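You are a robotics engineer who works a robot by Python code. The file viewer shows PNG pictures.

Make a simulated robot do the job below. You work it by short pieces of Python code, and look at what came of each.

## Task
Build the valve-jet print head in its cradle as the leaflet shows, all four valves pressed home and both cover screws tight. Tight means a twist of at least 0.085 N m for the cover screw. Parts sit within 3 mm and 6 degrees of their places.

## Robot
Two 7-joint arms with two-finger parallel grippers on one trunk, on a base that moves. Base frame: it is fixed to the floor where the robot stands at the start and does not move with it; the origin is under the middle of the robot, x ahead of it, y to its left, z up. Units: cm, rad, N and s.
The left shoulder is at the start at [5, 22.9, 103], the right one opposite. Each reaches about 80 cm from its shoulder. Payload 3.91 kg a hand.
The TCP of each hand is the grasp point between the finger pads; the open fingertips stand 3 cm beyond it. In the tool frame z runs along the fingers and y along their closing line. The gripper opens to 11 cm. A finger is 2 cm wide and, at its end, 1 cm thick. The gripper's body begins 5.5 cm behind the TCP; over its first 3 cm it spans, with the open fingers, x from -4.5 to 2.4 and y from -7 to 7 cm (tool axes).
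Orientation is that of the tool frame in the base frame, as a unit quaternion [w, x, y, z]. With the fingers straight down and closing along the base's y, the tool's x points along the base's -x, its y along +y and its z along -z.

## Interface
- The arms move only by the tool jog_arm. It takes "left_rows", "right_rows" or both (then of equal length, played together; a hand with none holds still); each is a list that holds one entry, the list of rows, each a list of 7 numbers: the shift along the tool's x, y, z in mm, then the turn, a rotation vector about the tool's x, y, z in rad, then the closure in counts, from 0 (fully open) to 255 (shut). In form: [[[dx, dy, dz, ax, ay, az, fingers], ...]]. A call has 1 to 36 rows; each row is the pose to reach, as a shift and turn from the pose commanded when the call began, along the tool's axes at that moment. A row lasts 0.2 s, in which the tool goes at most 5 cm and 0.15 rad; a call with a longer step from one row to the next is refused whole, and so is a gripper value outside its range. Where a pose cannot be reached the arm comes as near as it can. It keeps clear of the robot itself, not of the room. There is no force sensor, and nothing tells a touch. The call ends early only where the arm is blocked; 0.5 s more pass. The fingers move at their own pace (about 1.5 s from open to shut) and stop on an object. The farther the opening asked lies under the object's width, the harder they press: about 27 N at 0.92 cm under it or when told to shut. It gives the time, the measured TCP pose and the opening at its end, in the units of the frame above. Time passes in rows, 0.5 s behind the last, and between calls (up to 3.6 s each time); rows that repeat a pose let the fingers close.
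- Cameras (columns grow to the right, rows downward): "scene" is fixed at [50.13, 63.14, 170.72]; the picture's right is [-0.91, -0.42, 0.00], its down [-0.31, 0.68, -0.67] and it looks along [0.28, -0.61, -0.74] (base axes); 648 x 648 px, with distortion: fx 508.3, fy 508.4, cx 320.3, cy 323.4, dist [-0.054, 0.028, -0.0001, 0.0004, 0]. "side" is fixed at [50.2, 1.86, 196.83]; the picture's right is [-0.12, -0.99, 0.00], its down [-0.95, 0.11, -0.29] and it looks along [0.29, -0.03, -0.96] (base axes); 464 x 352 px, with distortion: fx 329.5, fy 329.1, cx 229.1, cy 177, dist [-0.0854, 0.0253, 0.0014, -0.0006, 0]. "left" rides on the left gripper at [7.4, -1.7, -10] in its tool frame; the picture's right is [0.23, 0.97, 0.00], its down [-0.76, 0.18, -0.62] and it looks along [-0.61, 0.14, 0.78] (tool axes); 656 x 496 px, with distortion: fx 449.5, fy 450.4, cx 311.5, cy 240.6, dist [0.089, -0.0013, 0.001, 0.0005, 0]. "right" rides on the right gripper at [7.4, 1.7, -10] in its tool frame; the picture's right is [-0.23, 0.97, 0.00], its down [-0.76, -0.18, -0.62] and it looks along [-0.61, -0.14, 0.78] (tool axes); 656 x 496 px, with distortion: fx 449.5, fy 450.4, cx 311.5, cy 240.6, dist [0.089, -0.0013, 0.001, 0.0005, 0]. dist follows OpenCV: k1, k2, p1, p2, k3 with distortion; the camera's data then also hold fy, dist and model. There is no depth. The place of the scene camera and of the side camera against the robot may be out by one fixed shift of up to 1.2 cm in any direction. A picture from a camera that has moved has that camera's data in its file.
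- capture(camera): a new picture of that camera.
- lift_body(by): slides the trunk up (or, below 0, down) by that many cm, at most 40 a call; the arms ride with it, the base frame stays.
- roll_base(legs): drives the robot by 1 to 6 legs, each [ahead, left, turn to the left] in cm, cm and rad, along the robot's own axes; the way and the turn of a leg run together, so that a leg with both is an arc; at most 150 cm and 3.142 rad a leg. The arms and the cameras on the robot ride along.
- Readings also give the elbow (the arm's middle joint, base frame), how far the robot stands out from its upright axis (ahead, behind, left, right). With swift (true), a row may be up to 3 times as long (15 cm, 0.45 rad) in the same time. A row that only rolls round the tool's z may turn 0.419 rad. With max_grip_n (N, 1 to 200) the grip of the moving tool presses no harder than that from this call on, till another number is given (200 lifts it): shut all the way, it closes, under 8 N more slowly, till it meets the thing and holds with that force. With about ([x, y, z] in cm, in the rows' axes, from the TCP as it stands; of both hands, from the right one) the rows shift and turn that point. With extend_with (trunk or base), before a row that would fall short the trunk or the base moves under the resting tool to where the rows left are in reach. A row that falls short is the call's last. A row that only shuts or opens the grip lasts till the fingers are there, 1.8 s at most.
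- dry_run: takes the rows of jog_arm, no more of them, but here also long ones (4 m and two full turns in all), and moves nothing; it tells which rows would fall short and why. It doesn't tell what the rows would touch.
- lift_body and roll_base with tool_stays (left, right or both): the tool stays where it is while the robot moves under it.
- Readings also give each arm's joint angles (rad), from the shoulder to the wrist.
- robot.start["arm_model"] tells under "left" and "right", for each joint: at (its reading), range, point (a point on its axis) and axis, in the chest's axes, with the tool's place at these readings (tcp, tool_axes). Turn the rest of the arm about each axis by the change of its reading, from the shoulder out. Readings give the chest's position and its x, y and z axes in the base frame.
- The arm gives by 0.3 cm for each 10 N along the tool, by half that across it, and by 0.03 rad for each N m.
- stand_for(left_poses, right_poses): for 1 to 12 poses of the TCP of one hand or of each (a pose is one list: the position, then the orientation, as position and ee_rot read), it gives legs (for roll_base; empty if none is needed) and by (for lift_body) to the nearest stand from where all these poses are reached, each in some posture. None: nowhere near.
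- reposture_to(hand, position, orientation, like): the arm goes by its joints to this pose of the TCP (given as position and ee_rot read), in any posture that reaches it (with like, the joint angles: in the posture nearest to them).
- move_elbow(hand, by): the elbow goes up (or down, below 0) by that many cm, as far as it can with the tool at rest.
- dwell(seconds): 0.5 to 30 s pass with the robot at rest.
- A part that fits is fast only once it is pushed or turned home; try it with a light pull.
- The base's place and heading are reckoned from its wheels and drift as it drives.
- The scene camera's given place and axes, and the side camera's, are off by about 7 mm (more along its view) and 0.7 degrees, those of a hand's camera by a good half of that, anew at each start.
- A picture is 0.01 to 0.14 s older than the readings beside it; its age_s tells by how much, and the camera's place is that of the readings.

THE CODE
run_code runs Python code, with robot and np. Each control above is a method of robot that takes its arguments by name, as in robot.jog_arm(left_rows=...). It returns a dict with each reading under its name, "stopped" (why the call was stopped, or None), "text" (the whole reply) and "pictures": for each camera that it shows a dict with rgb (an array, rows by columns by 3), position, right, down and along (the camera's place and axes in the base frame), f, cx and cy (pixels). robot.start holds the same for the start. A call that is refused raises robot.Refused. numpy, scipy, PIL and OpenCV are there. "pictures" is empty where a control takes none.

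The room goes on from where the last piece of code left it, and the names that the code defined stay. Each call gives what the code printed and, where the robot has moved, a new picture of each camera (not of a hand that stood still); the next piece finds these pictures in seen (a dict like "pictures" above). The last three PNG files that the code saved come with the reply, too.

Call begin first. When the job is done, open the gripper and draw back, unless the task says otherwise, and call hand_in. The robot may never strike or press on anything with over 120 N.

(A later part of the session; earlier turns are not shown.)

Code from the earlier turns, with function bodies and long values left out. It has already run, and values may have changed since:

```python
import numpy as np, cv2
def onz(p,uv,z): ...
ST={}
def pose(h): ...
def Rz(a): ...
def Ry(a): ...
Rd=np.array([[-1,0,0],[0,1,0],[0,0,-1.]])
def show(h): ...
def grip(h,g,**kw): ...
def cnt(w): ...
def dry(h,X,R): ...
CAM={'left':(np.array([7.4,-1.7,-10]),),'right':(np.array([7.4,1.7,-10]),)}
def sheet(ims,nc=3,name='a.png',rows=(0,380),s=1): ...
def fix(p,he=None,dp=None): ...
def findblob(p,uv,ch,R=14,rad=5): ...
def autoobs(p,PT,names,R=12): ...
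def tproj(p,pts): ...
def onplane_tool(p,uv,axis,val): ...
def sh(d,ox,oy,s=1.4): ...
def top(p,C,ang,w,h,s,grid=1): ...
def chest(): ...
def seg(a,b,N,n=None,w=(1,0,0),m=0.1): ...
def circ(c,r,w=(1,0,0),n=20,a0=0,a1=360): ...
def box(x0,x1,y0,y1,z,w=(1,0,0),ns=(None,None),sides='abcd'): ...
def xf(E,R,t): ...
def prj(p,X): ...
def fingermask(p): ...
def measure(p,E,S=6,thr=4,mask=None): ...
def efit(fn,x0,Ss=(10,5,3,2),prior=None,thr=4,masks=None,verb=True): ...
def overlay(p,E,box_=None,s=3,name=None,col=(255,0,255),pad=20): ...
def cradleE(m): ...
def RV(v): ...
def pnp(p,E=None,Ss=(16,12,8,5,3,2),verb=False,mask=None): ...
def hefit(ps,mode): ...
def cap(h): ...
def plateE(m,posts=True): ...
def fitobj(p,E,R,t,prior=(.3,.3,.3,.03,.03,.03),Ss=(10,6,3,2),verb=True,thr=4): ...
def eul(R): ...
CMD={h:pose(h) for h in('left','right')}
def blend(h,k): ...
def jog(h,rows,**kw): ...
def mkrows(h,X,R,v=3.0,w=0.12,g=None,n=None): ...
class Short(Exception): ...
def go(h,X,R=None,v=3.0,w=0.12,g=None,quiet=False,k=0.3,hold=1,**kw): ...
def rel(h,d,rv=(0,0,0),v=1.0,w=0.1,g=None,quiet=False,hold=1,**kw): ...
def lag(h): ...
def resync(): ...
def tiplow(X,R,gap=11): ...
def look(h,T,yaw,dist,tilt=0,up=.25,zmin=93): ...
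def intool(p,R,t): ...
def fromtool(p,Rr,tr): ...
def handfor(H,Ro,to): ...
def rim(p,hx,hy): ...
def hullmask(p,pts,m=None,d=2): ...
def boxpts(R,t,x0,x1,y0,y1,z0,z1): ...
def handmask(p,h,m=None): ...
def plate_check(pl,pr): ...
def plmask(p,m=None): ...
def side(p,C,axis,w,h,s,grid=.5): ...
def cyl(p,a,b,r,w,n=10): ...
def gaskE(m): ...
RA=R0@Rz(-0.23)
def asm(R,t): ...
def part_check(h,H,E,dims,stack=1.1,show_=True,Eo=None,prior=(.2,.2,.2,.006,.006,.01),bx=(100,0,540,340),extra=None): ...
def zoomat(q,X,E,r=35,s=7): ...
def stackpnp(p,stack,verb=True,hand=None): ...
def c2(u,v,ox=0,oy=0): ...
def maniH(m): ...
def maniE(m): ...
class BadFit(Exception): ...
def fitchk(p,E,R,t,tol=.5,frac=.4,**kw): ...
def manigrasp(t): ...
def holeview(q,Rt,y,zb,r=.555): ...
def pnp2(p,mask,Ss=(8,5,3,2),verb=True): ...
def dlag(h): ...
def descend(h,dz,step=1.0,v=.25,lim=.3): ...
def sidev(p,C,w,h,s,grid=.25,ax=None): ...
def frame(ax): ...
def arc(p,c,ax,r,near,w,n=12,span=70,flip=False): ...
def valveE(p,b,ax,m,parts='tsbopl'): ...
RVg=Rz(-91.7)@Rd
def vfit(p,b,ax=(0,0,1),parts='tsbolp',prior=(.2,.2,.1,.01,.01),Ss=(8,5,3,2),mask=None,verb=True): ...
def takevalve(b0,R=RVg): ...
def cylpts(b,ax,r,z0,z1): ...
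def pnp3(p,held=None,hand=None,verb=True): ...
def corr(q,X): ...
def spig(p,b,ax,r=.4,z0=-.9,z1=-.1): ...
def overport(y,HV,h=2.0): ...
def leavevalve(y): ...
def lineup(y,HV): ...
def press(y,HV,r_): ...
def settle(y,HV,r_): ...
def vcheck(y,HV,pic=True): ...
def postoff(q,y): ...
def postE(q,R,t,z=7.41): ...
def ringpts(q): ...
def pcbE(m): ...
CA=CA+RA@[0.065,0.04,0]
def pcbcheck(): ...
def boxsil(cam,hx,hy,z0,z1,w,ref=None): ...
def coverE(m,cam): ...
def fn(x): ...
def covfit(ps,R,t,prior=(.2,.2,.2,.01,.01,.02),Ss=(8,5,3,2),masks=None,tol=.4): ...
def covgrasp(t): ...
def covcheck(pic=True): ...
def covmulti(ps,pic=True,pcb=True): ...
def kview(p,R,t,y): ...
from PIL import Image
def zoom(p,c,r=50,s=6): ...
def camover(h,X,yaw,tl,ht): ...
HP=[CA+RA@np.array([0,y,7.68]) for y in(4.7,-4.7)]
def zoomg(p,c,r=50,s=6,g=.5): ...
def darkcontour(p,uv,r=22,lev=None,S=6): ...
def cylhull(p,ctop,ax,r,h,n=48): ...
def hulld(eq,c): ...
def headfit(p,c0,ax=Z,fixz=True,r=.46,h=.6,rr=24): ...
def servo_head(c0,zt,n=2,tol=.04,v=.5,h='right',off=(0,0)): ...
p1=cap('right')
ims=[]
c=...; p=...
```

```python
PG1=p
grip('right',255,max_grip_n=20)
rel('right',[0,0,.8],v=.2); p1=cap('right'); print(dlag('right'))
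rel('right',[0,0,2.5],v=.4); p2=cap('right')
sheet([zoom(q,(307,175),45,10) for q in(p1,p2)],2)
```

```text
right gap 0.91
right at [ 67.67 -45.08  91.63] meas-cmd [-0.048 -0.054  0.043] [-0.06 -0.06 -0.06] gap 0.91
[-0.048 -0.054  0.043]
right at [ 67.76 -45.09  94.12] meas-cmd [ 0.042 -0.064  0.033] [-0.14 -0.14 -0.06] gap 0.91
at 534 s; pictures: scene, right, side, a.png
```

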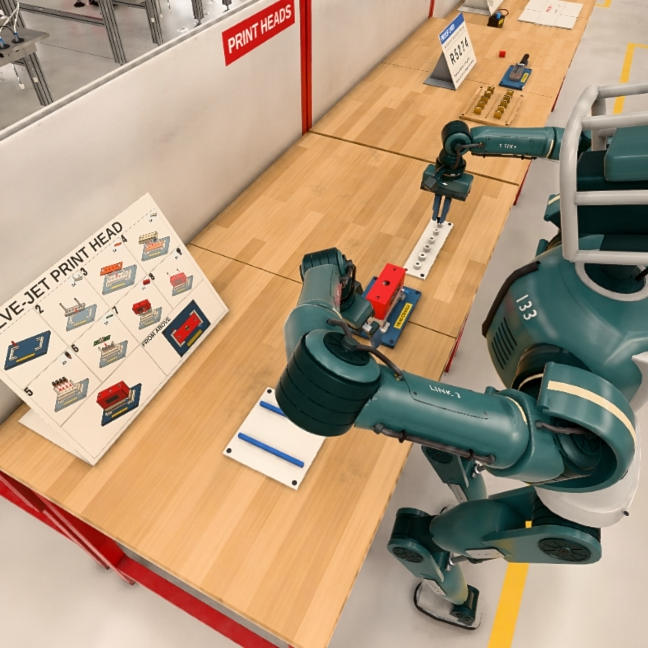

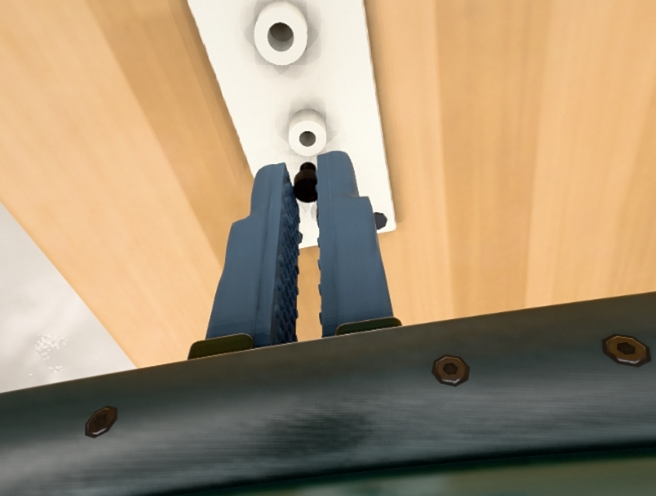

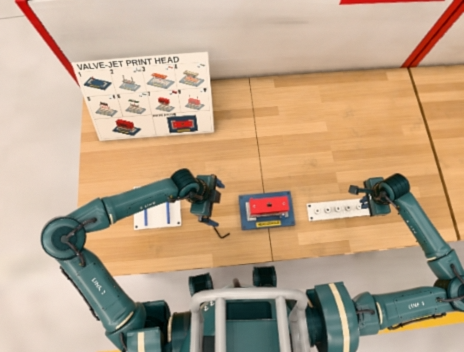

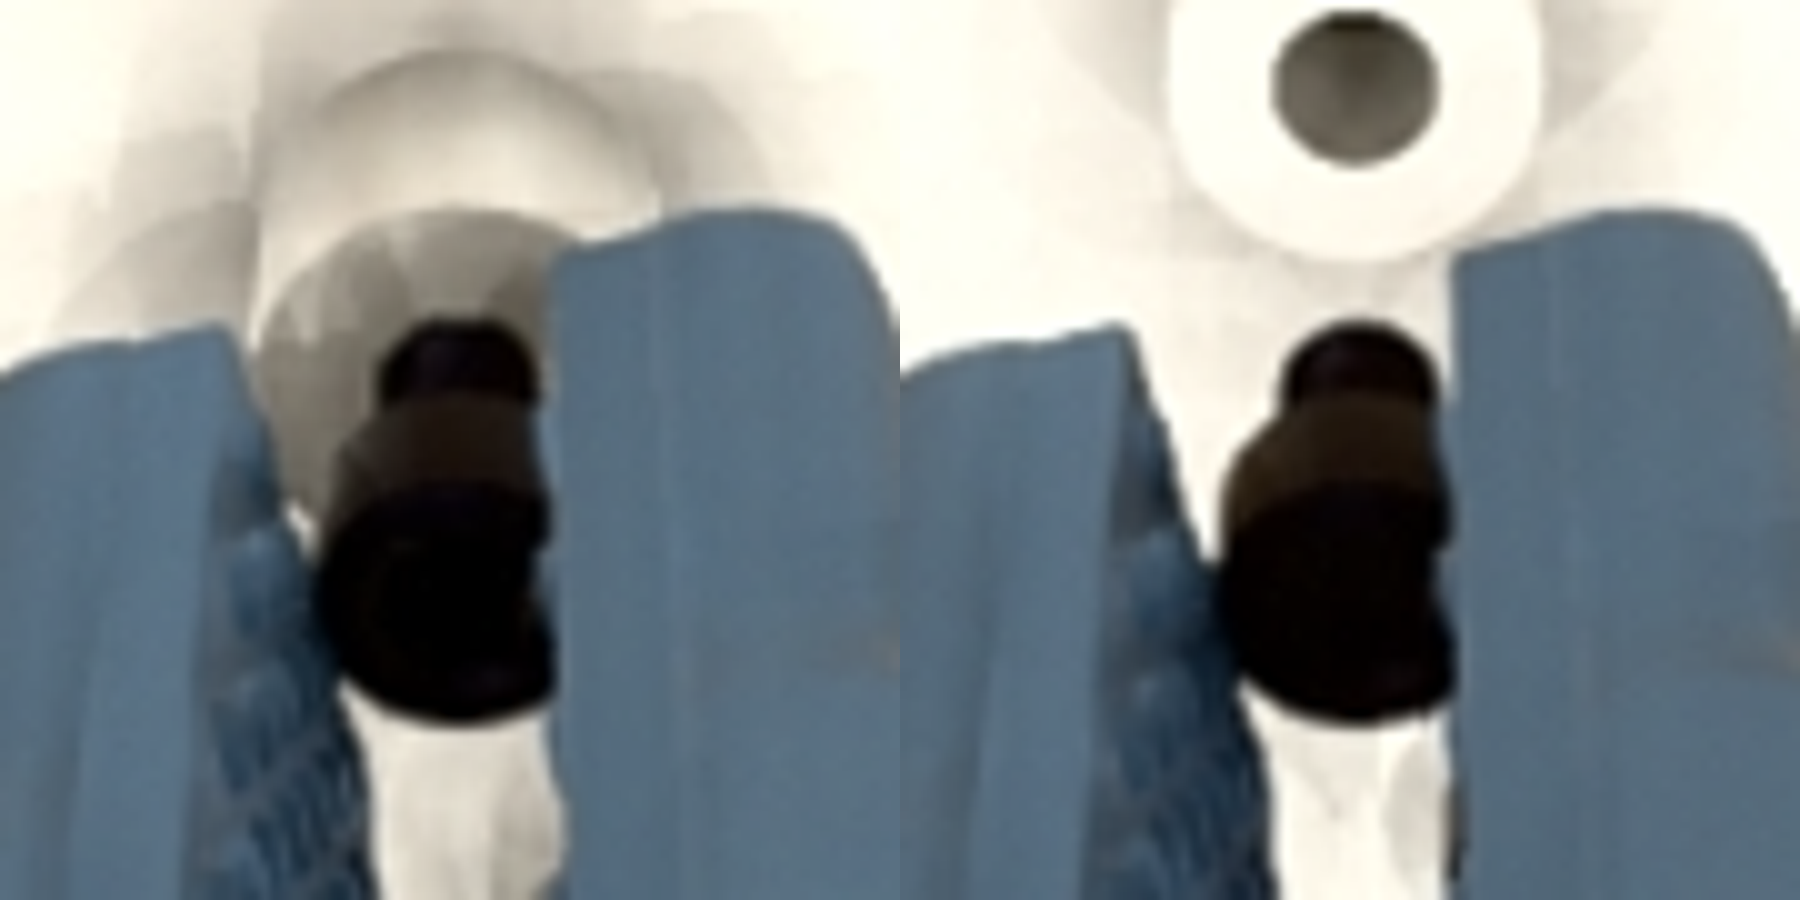

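```python
PS1=p2
for tl in(40,48):
    print('left',tl,dry('left',np.array([70.8,4.5,98.5]),Rz(268)@Ry(-tl)@Rd))
print(robot.start['arm_model']['right'])
```

```text
every row is in reach
left 40 {'stopped': None, 'text': 'every row is in reach', 'every row is in reach': '', 'pictures': {}}
every row is in reach
left 48 {'stopped': None, 'text': 'every row is in reach', 'every row is in reach': '', 'pictures': {}}
{'at': [-0.17104, 2.44276, 0.85521, 1.5591, -0.62814, 1.95547, -2.47749], 'range': [[-1.15192, 2.96706], [-0.40143, 2.56563], [-2.56563, 2.56563], [0.03491, 2.51327], [-2.86234, 2.86234], [-2.00713, 2.00713], [-3.00197, 3.00197]], 'point': [[5.0, -16.46, 0.0], [5.0, -22.9, 0.0], [6.21, -28.88, 7.02], [10.5, -41.69, 24.12], [17.75, -37.51, 29.23], [32.66, -25.88, 36.89], [32.66, -25.88, 31.39]], 'axis': [[0.0, -1.0, 0.0], [-0.9854, 0.0, 0.1702], [0.1303, -0.6433, 0.7544], [-0.6719, 0.5022, 0.5443], [0.7305, 0.5703, 0.3756], [-0.6152, 0.7884, -0.0004], [0.0005, -0.0001, -1.0]], 'slides': [False, False, False, False, False, False, False], 'tcp': [32.67, -25.88, 17.89], 'tool_axes': [[-1.0, 0.0015, -0.0005], [0.0015, 1.0, -0.0001], [0.0005, -0.0001, -1.0]]}
at 534 s; pictures: scene, side
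```

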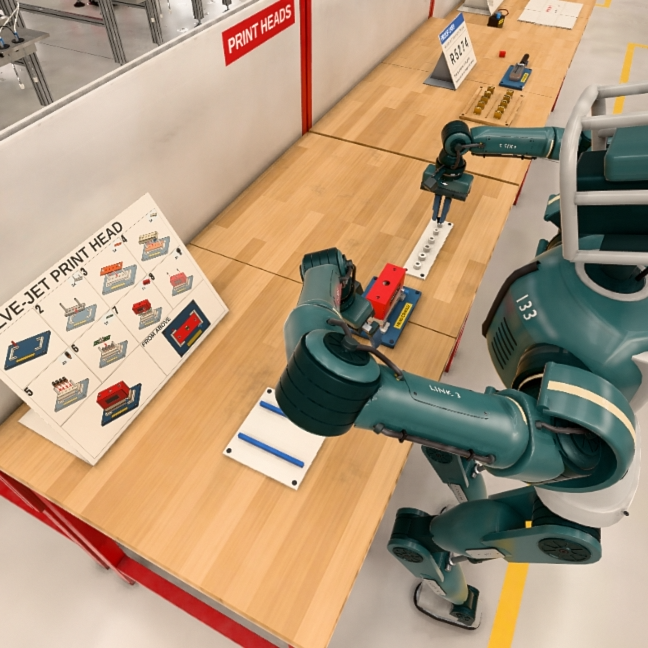

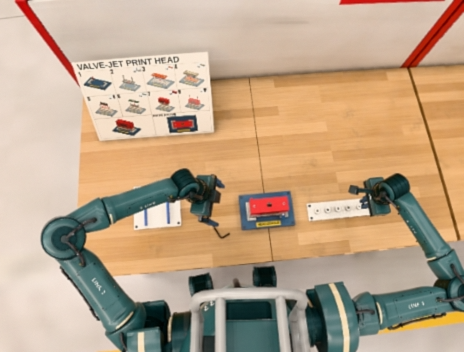

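```python
OBLs=(np.array([71.6,3.5,97.6]),Rz(268)@Ry(-47)@Rd)
go('left',*OBLs,v=2,w=.08)
go('right',[68,-42,103],RVg,v=2.5)
HR=[P+[.05,-.08,-.22] for P in HP]
go('right',HR[0]+[0,-6,7.5],Rz(-180)@Rd,v=3,w=.12)
go('right',HR[0]+[0,0,6.5],Rz(-180)@Rd,v=1.5)
pr=cap('right'); pl=cap('left')
Image.fromarray(np.hstack([pl['rgb'],pr['rgb']])).save('a.png')
```

```text
left [71.69  3.46 97.51] rot [ -0.138 -47.186 -91.708] gap 10.99 q [ 1.941  0.752 -2.098  2.051 -0.824  0.517  2.302] el [60.02, 43.13, 120.71]
right [ 67.9  -42.   102.99] rot [  0.165  -0.16  -91.783] gap 0.91 q [ 1.562  1.524 -1.262  1.988 -1.449  1.843 -1.052] el [41.5, -53.47, 113.73]
right [ 70.52 -14.72 102.39] rot [ -0.115  -0.    179.771] gap 0.91 q [ 1.655  0.768 -1.386  2.07  -1.4    1.752  1.335] el [61.64, -42.34, 115.4]
right [ 70.42  -8.85 101.26] rot [ -0.115  -0.    179.885] gap 0.91 q [ 1.642  0.576 -1.41   2.005 -1.431  1.724  1.452] el [65.09, -38.05, 115.45]
at 542 s; pictures: scene, right, left, side, a.png
```

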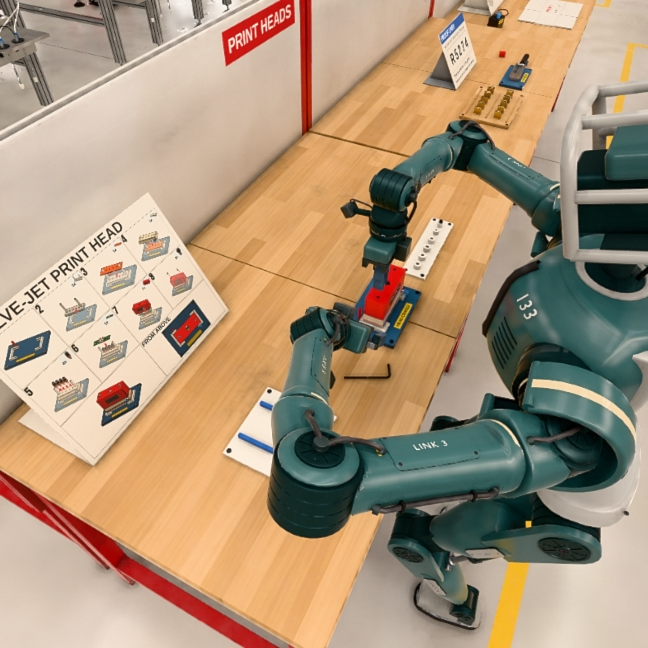

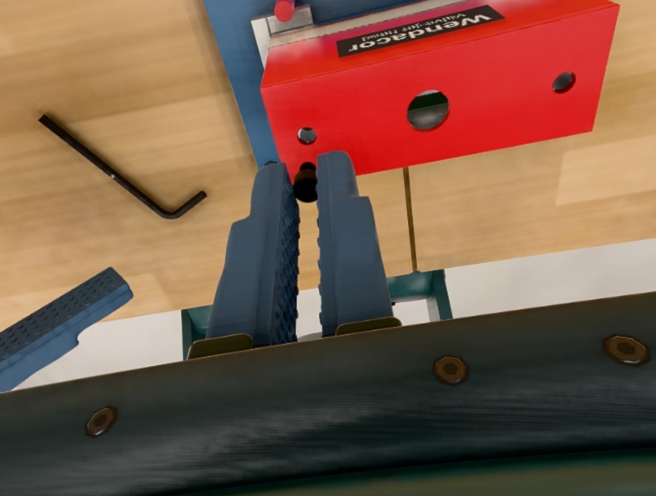

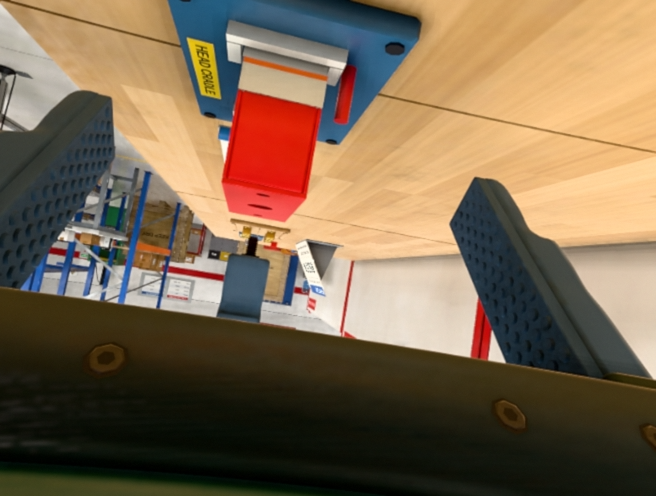

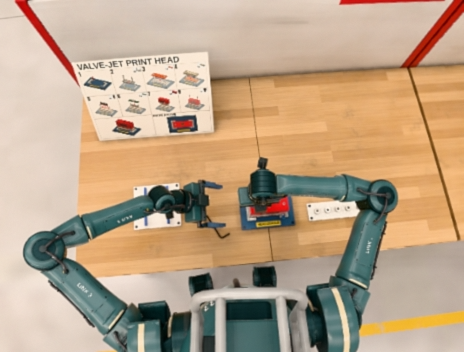

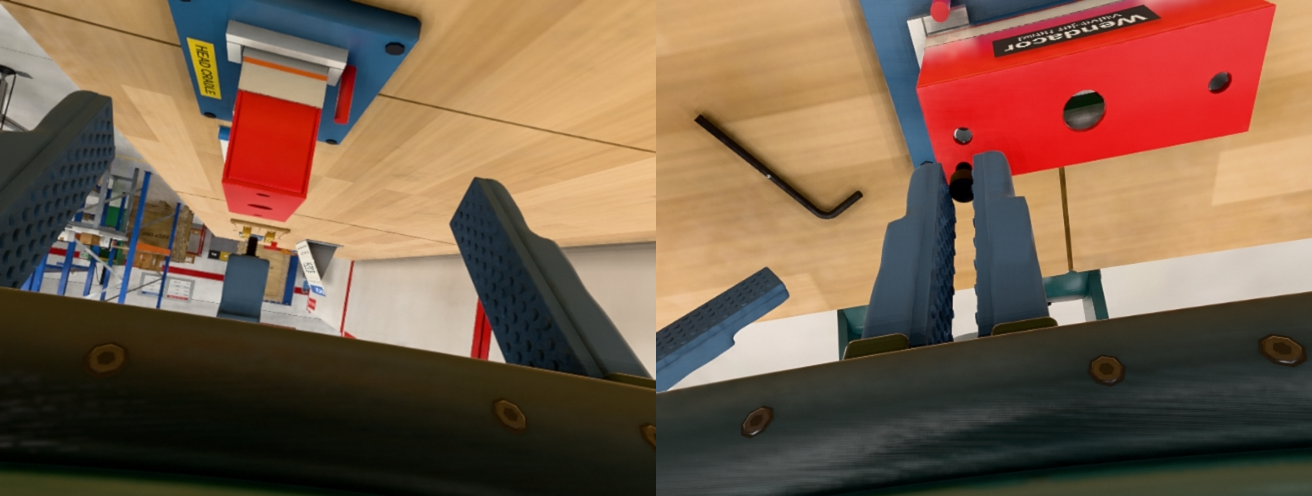

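```python
ims=[];LS=[]
for yw in(-180,-90,0):
    if yw!=-180: go('right',HR[0]+[0,0,6.5],Rz(yw)@Rd,v=1.5,w=.14)
    pl=cap('left'); X,R=pose('right'); LS.append((pl,X,R))
    ims.append(sidev(pl,X+[-.05,.08,.22-3.5],3,4,200))
sheet(ims,3)
```

```text
right [ 70.44  -8.88 101.27] rot [  0.      0.    -89.838] gap 0.91 q [ 1.576  0.565 -1.337  2.004 -1.464  1.784 -0.115] el [65.16, -37.56, 113.87]
right [ 70.51  -8.66 101.49] rot [0.115 0.    0.   ] gap 0.91 q [ 1.583  0.567 -1.347  2.004 -1.463  1.773 -1.686] el [65.31, -37.87, 114.22]
at 548 s; pictures: scene, right, side, a.png
```

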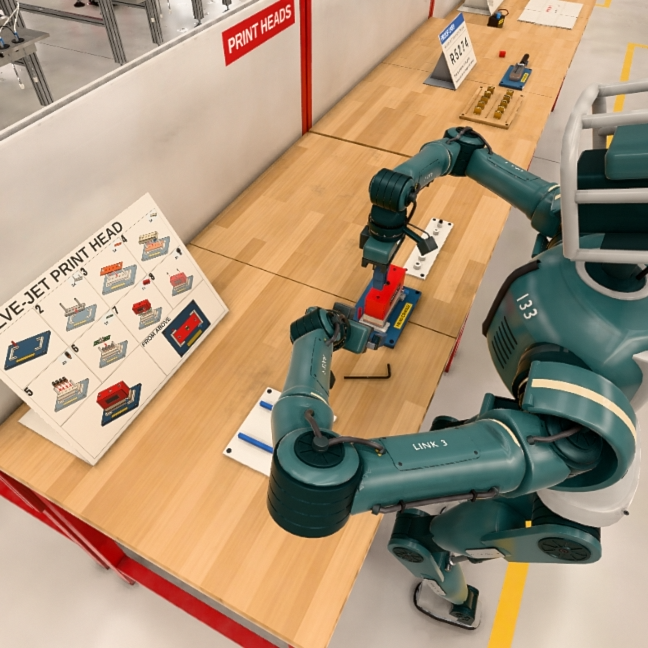

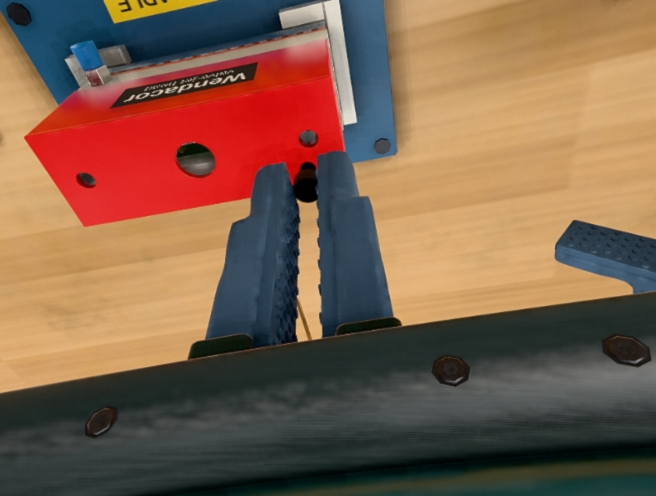

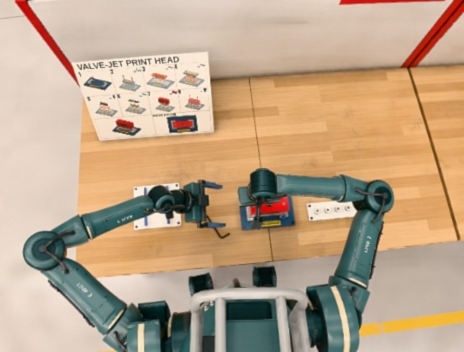

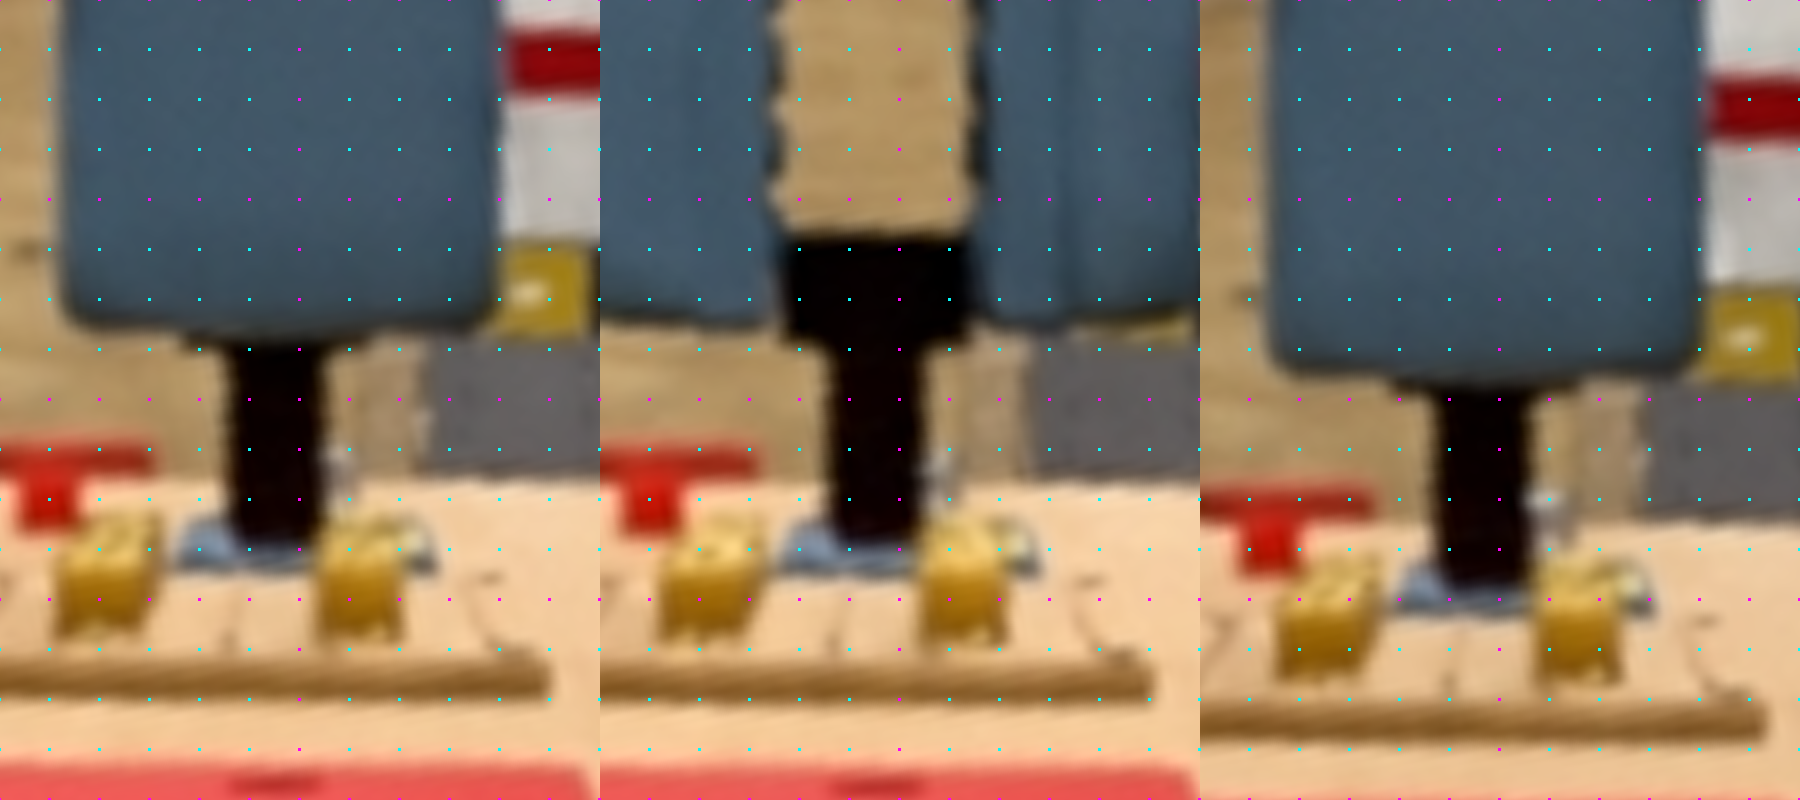

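```python
rel('right',[0,0,-1.8],v=.5)
def sview(i,name='a.png',ret=False):
    pl=cap('left'); pr=cap('right')
    a=sidev(pl,HP[i]+[0,0,.6],3,3,260); b=zoom(pr,(307,172),30,13)
    if ret: return [a,b],pl,pr
    sheet([a,b],2,name); return pl,pr
pl,pr=sview(0)
```

```text
right at [70.58 -8.76 99.56] meas-cmd [ 0.059  0.002 -0.018] [-0.03  0.   -0.11] gap 0.91
at 549 s; pictures: scene, right, side, a.png
```

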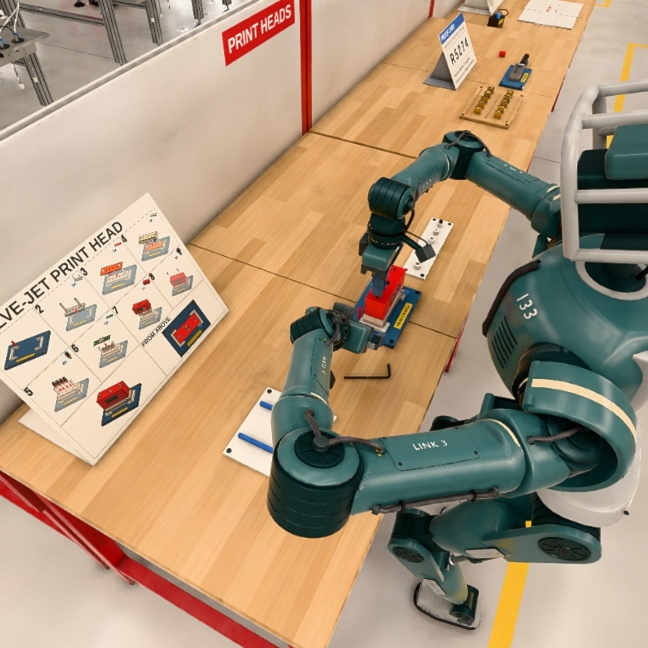

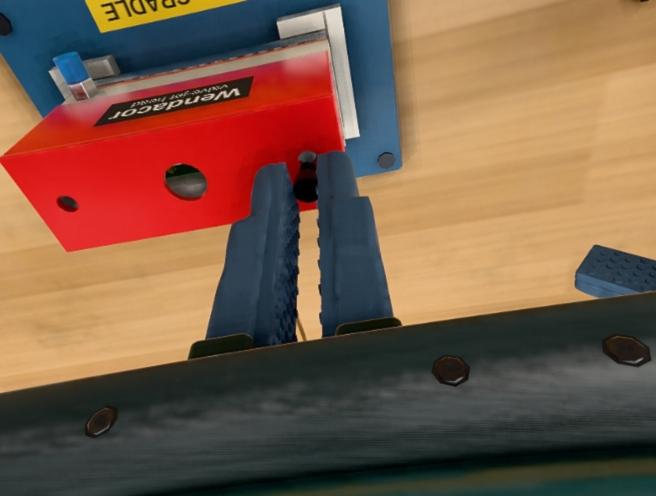

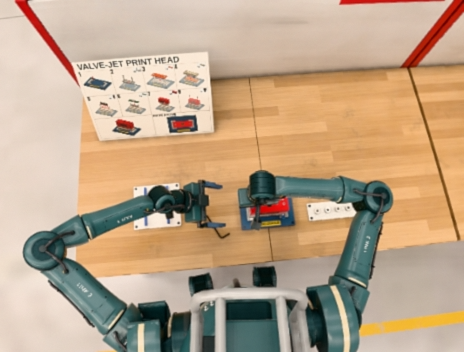

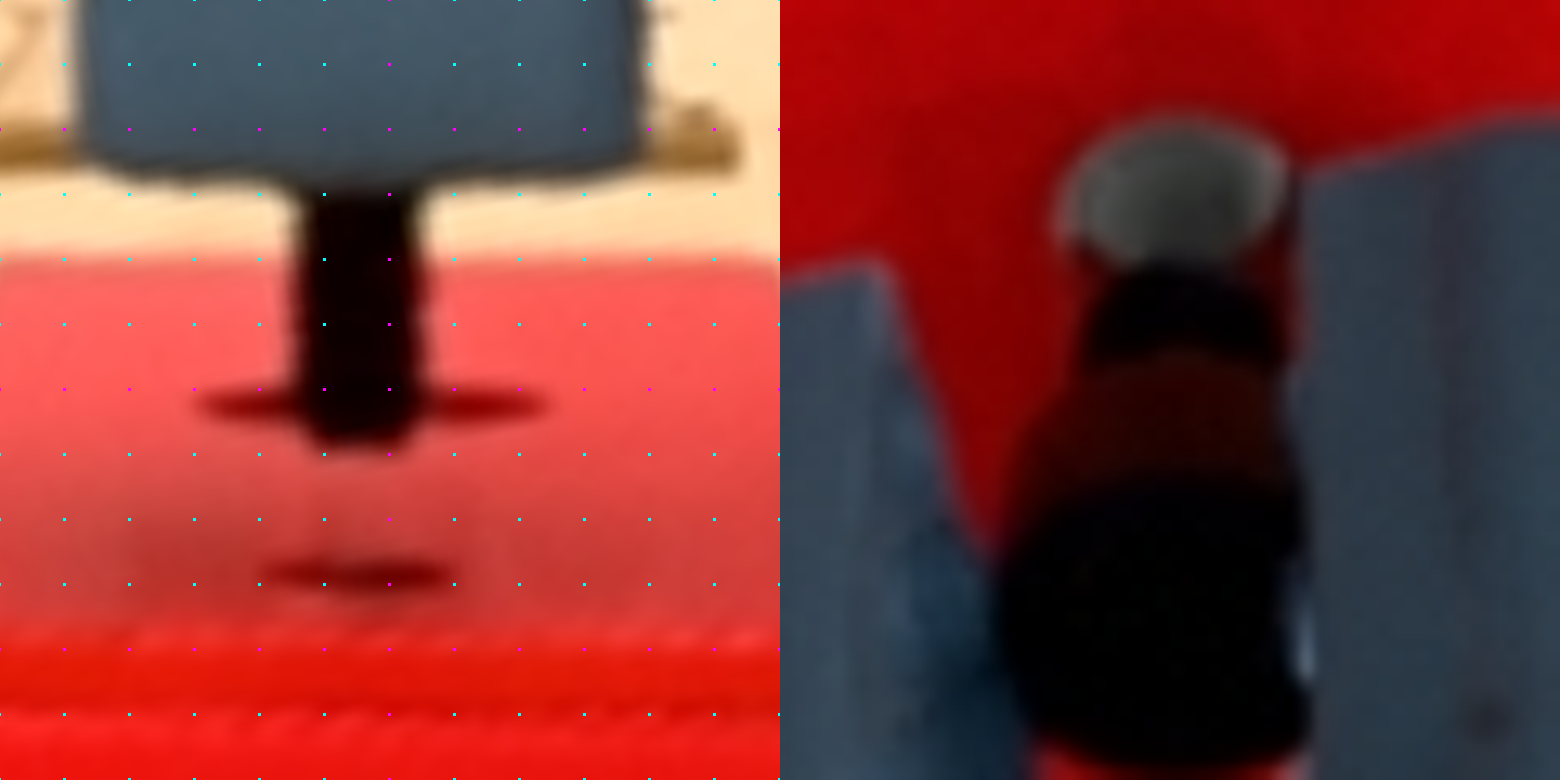

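```python
rel('right',[-.035,-.04,-.35],v=.2)
ims,pl,pr=sview(0,ret=True)
rel('right',[0,0,-.3],v=.1); print(dlag('right'))
im2,pl,pr=sview(0,ret=True)
sheet(ims+im2,2)
```

```text
right at [70.47 -8.78 99.28] meas-cmd [-0.016  0.022  0.052] [ 0.08  0.   -0.11] gap 0.91
right at [70.43 -8.82 98.95] meas-cmd [-0.056 -0.018  0.022] [ 0.08  0.   -0.11] gap 0.91
[-0.056 -0.018  0.022]
at 550 s; pictures: scene, right, side, a.png
```

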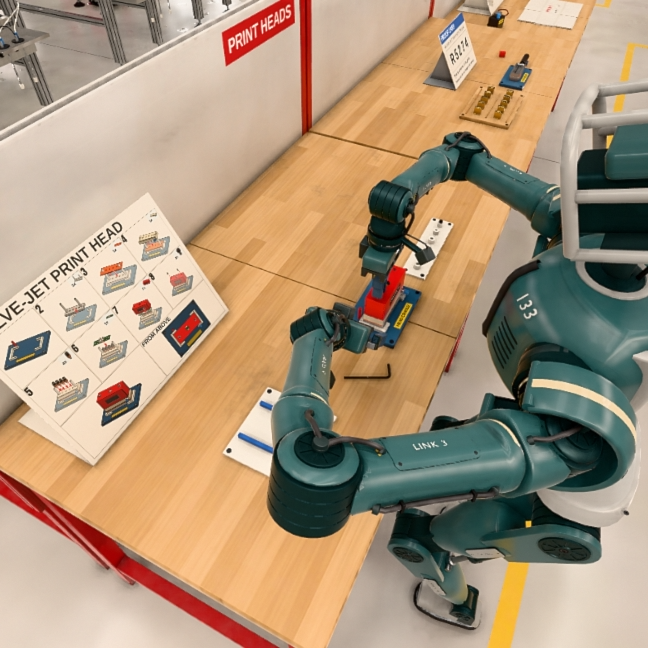

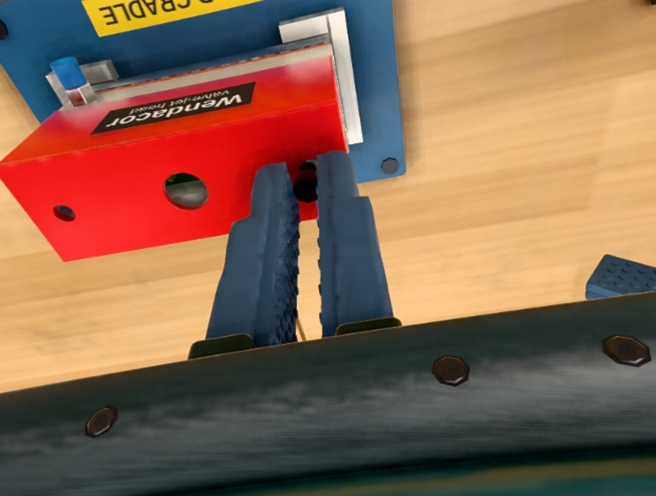

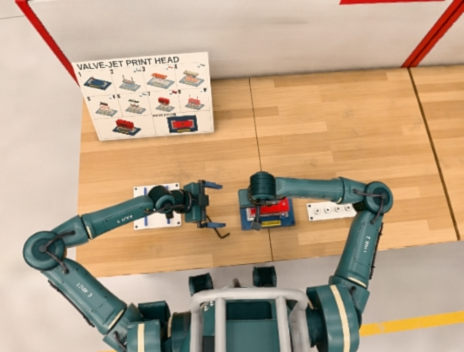

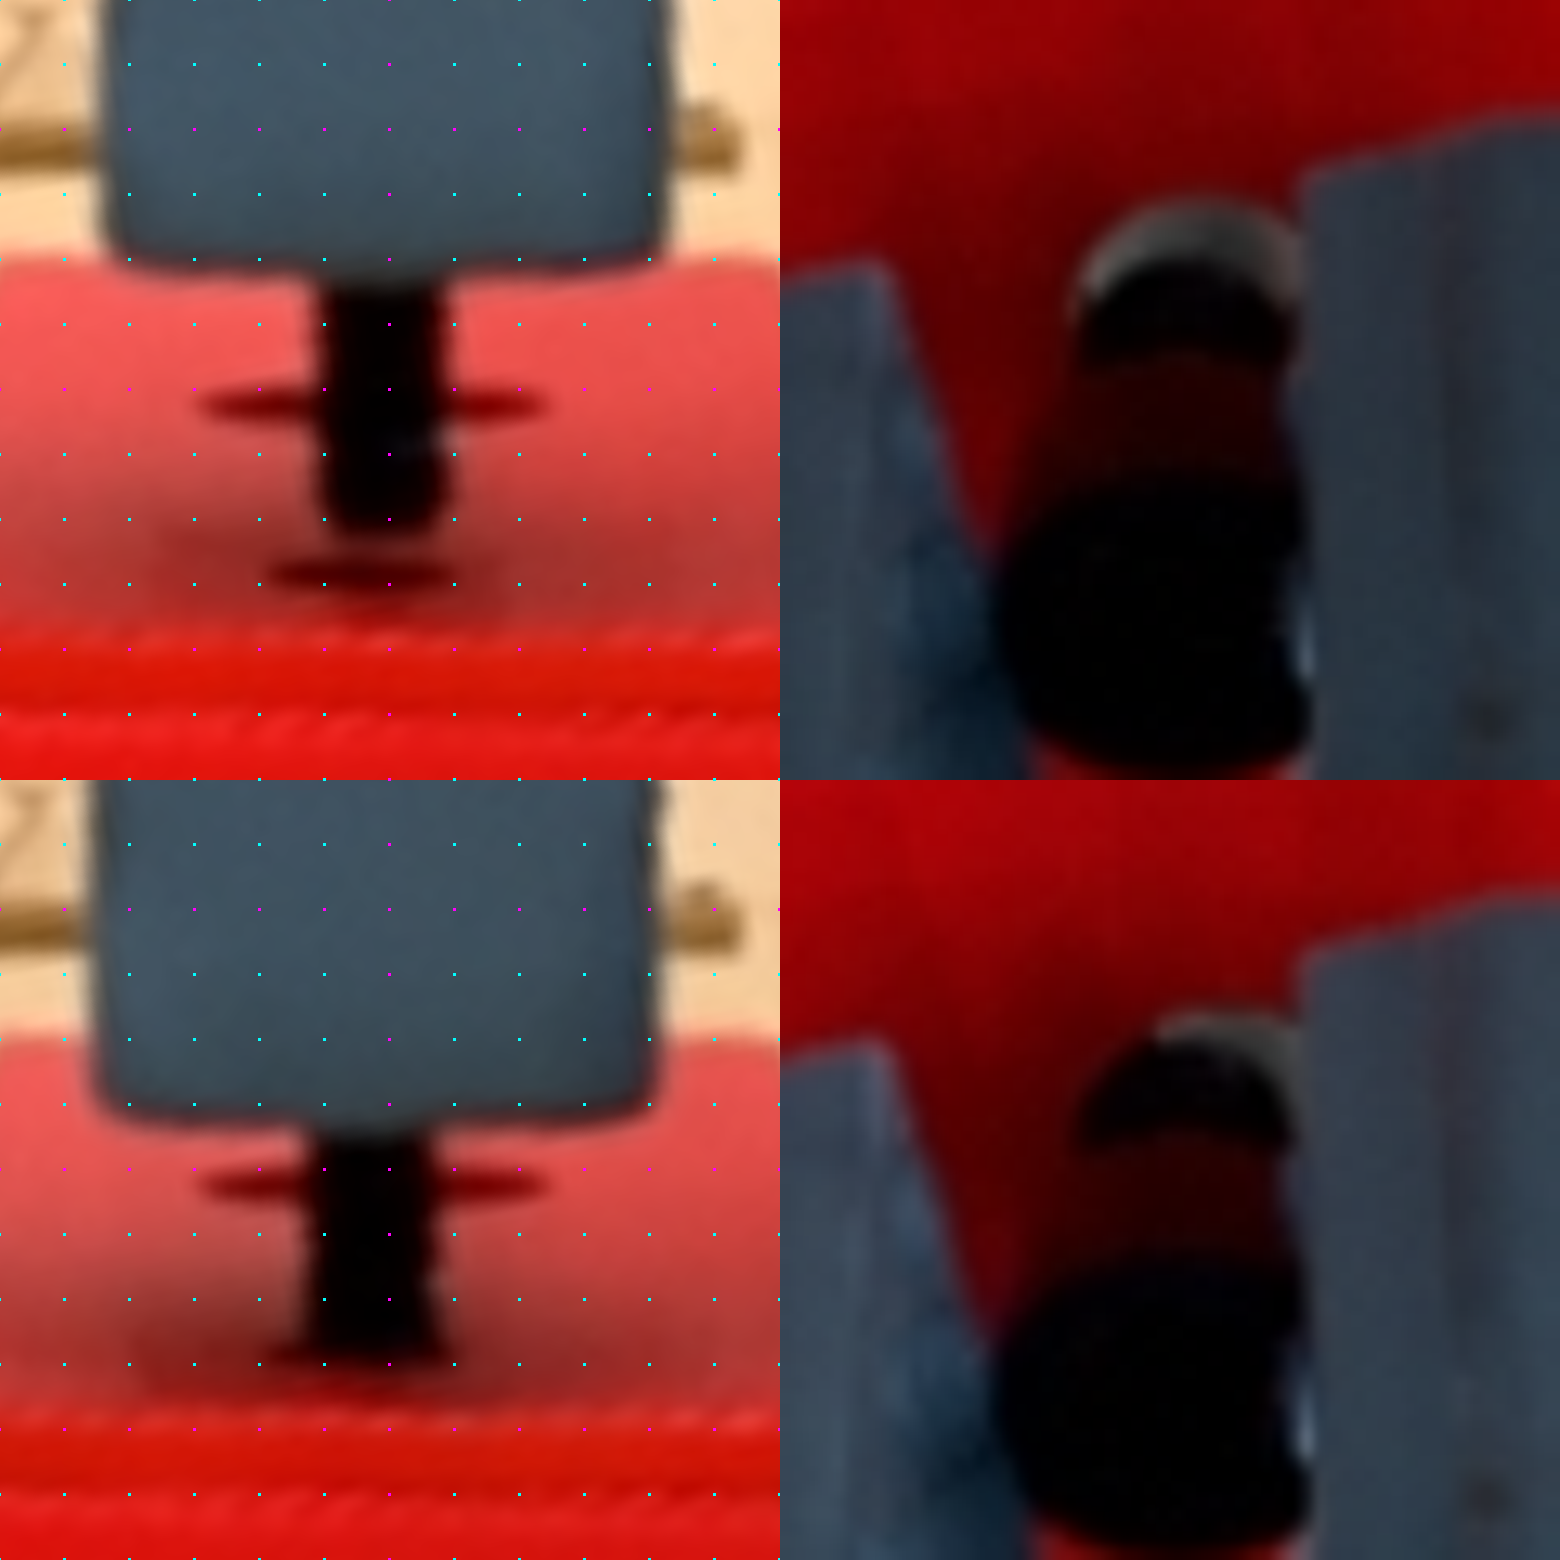

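```python
CVT=CA+RA@[0,0,7.68]+[.05,-.08,-.22]
def holetool(i,p=None,h='right',t0=None):
    p=p or cap(h)
    R,t=covfit(p,RA,CVT if t0 is None else t0,prior=(.2,.2,.2,.005,.005,.02),masks=[fingermask(p)])
    X,Rt=p['tcp']; P=t+R@[0,(4.7,-4.7)[i],0]; return Rt.T@(P-X),p
def raytool(p,uv,zt):
    X,R=p['tcp']; a=R.T@(p['position']-X); b=R.T@(onz(p,uv,0)-X); return a+(b-a)*(zt-a[2])/(b[2]-a[2])
print('tip',raytool(PS1,(307.7,167.8),4.17))
t,p=holetool(0); print('hole',t)
overlay(p,covfit.E[0],(0,40,420,280),4).save('a.png')
```

```text
tip [0.003 0.018 4.17 ]
n [111] of [148] med res 0.17
hole [-0.09  0.09  4.27]
at 550 s; pictures: a.png
```

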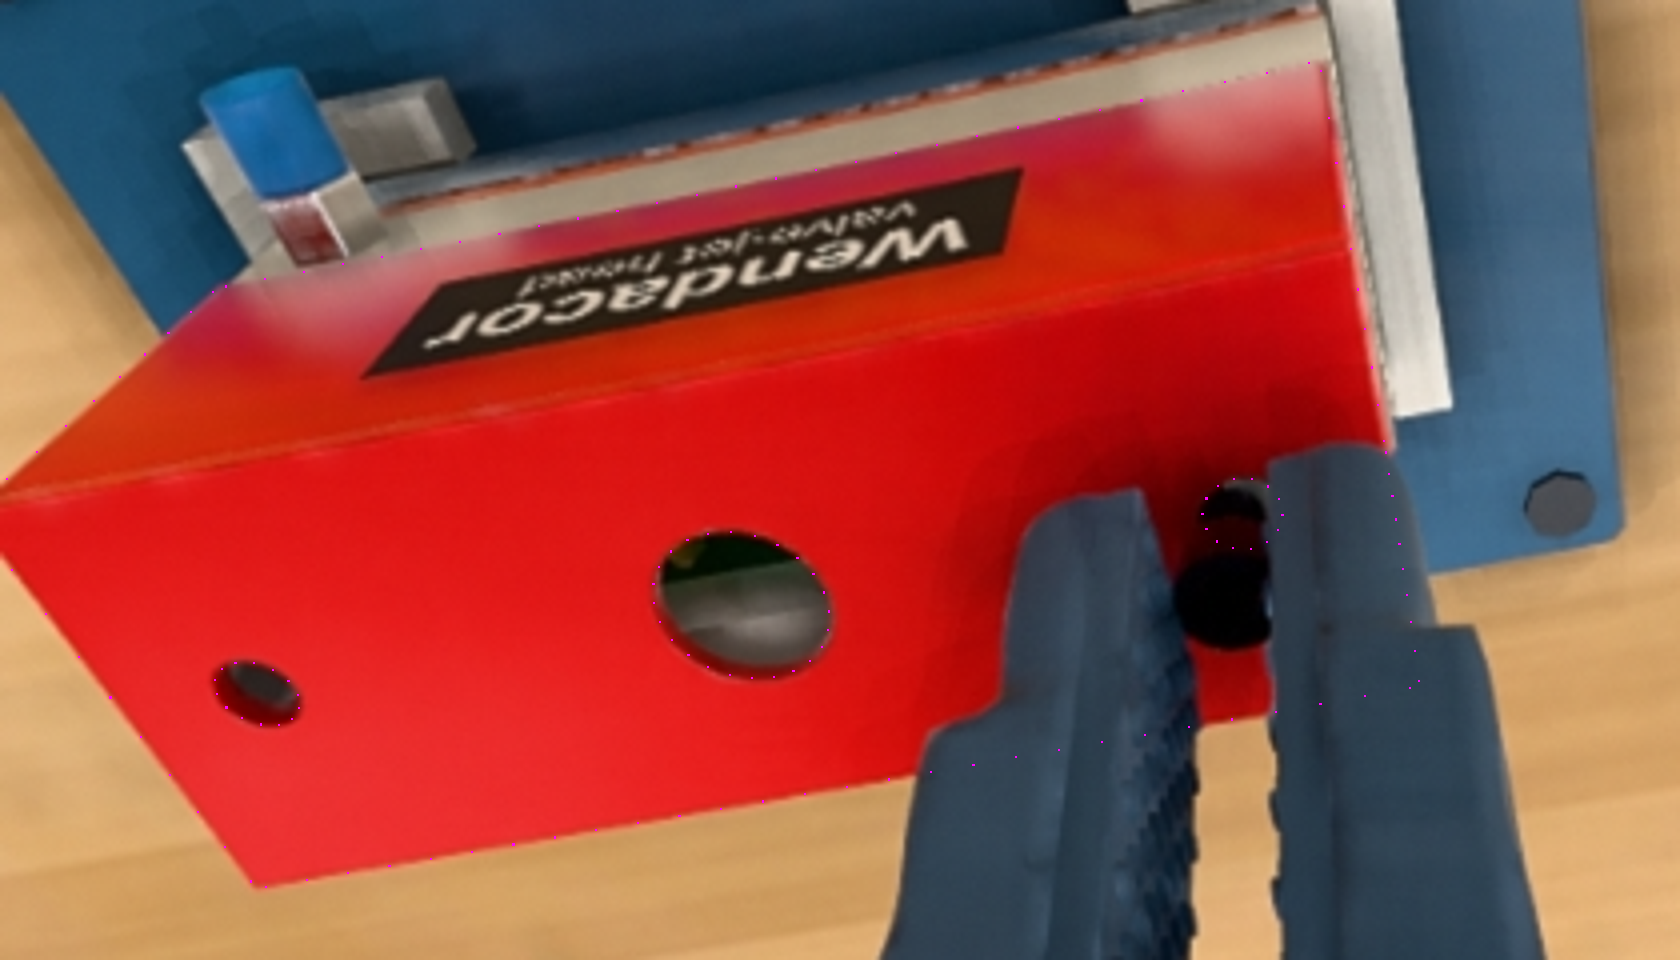

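```python
def holeoff(i,p=None,k=.985):
    t,p=holetool(i,p); c=CAM['right'][0]; t=c+(t-c)*k; print('hole in tool',t); return t,p
rel('right',[0,.07,0],v=.1)
t,p=holeoff(0)
pl,pr=sview(0)
```

```text
right at [70.54 -8.78 98.95] meas-cmd [ 0.054 -0.048  0.022] [ 0.08  0.   -0.11] gap 0.91
n [107] of [148] med res 0.19
hole in tool [0.068 0.001 4.054]
at 551 s; pictures: scene, side, a.png
```

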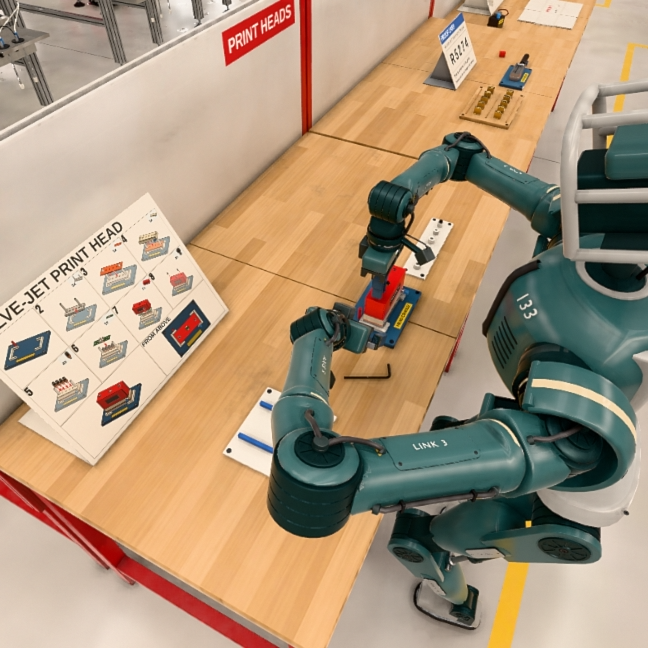

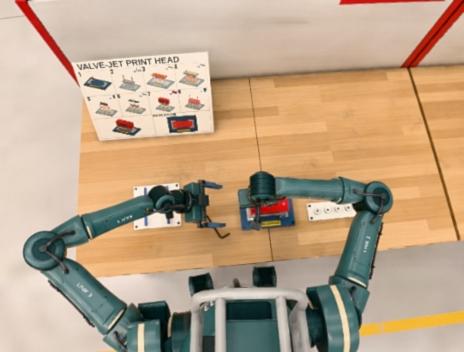

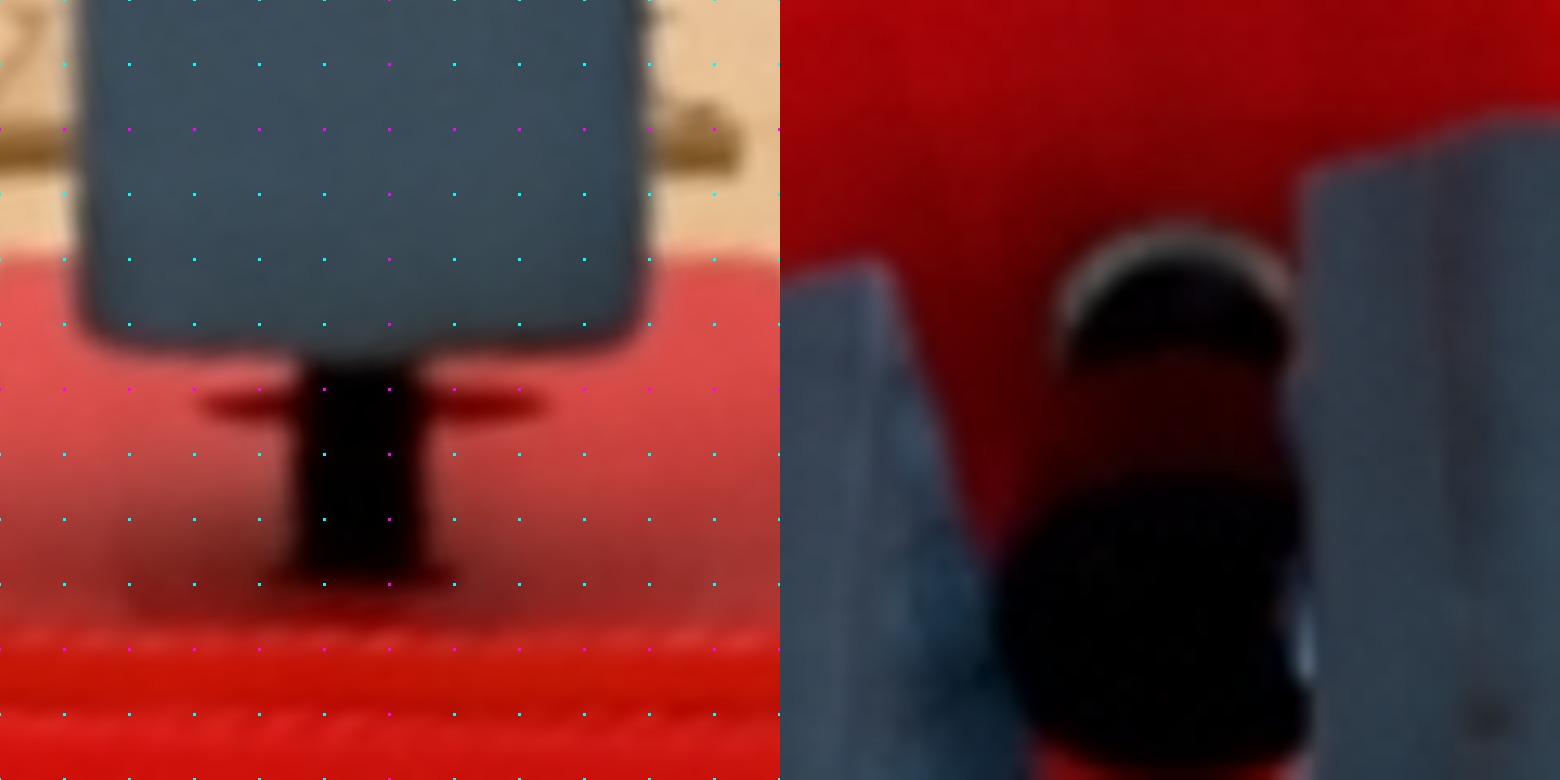

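```python
ims=[]
for d in([-.025,-.025,-.25],[0,0,-.2]):
    rel('right',d,v=.08); t,p=holeoff(0); print('cmd z',CMD['right'][0][2])
    ims+=sview(0,ret=True)[0]
sheet(ims,2)
```

```text
right at [70.43 -8.82 98.92] meas-cmd [-0.031 -0.063  0.242] [ 0.08  0.   -0.11] gap 0.91
n [111] of [148] med res 0.16
hole in tool [-0.009  0.03   3.821]
cmd z 98.67800000000003
right at [70.38 -8.74 98.63] meas-cmd [-0.081  0.017  0.152] [ 0.08  0.   -0.11] gap 0.91
n [111] of [148] med res 0.21
hole in tool [0.007 0.005 3.666]
cmd z 98.47800000000002
at 553 s; pictures: scene, right, side, a.png
```

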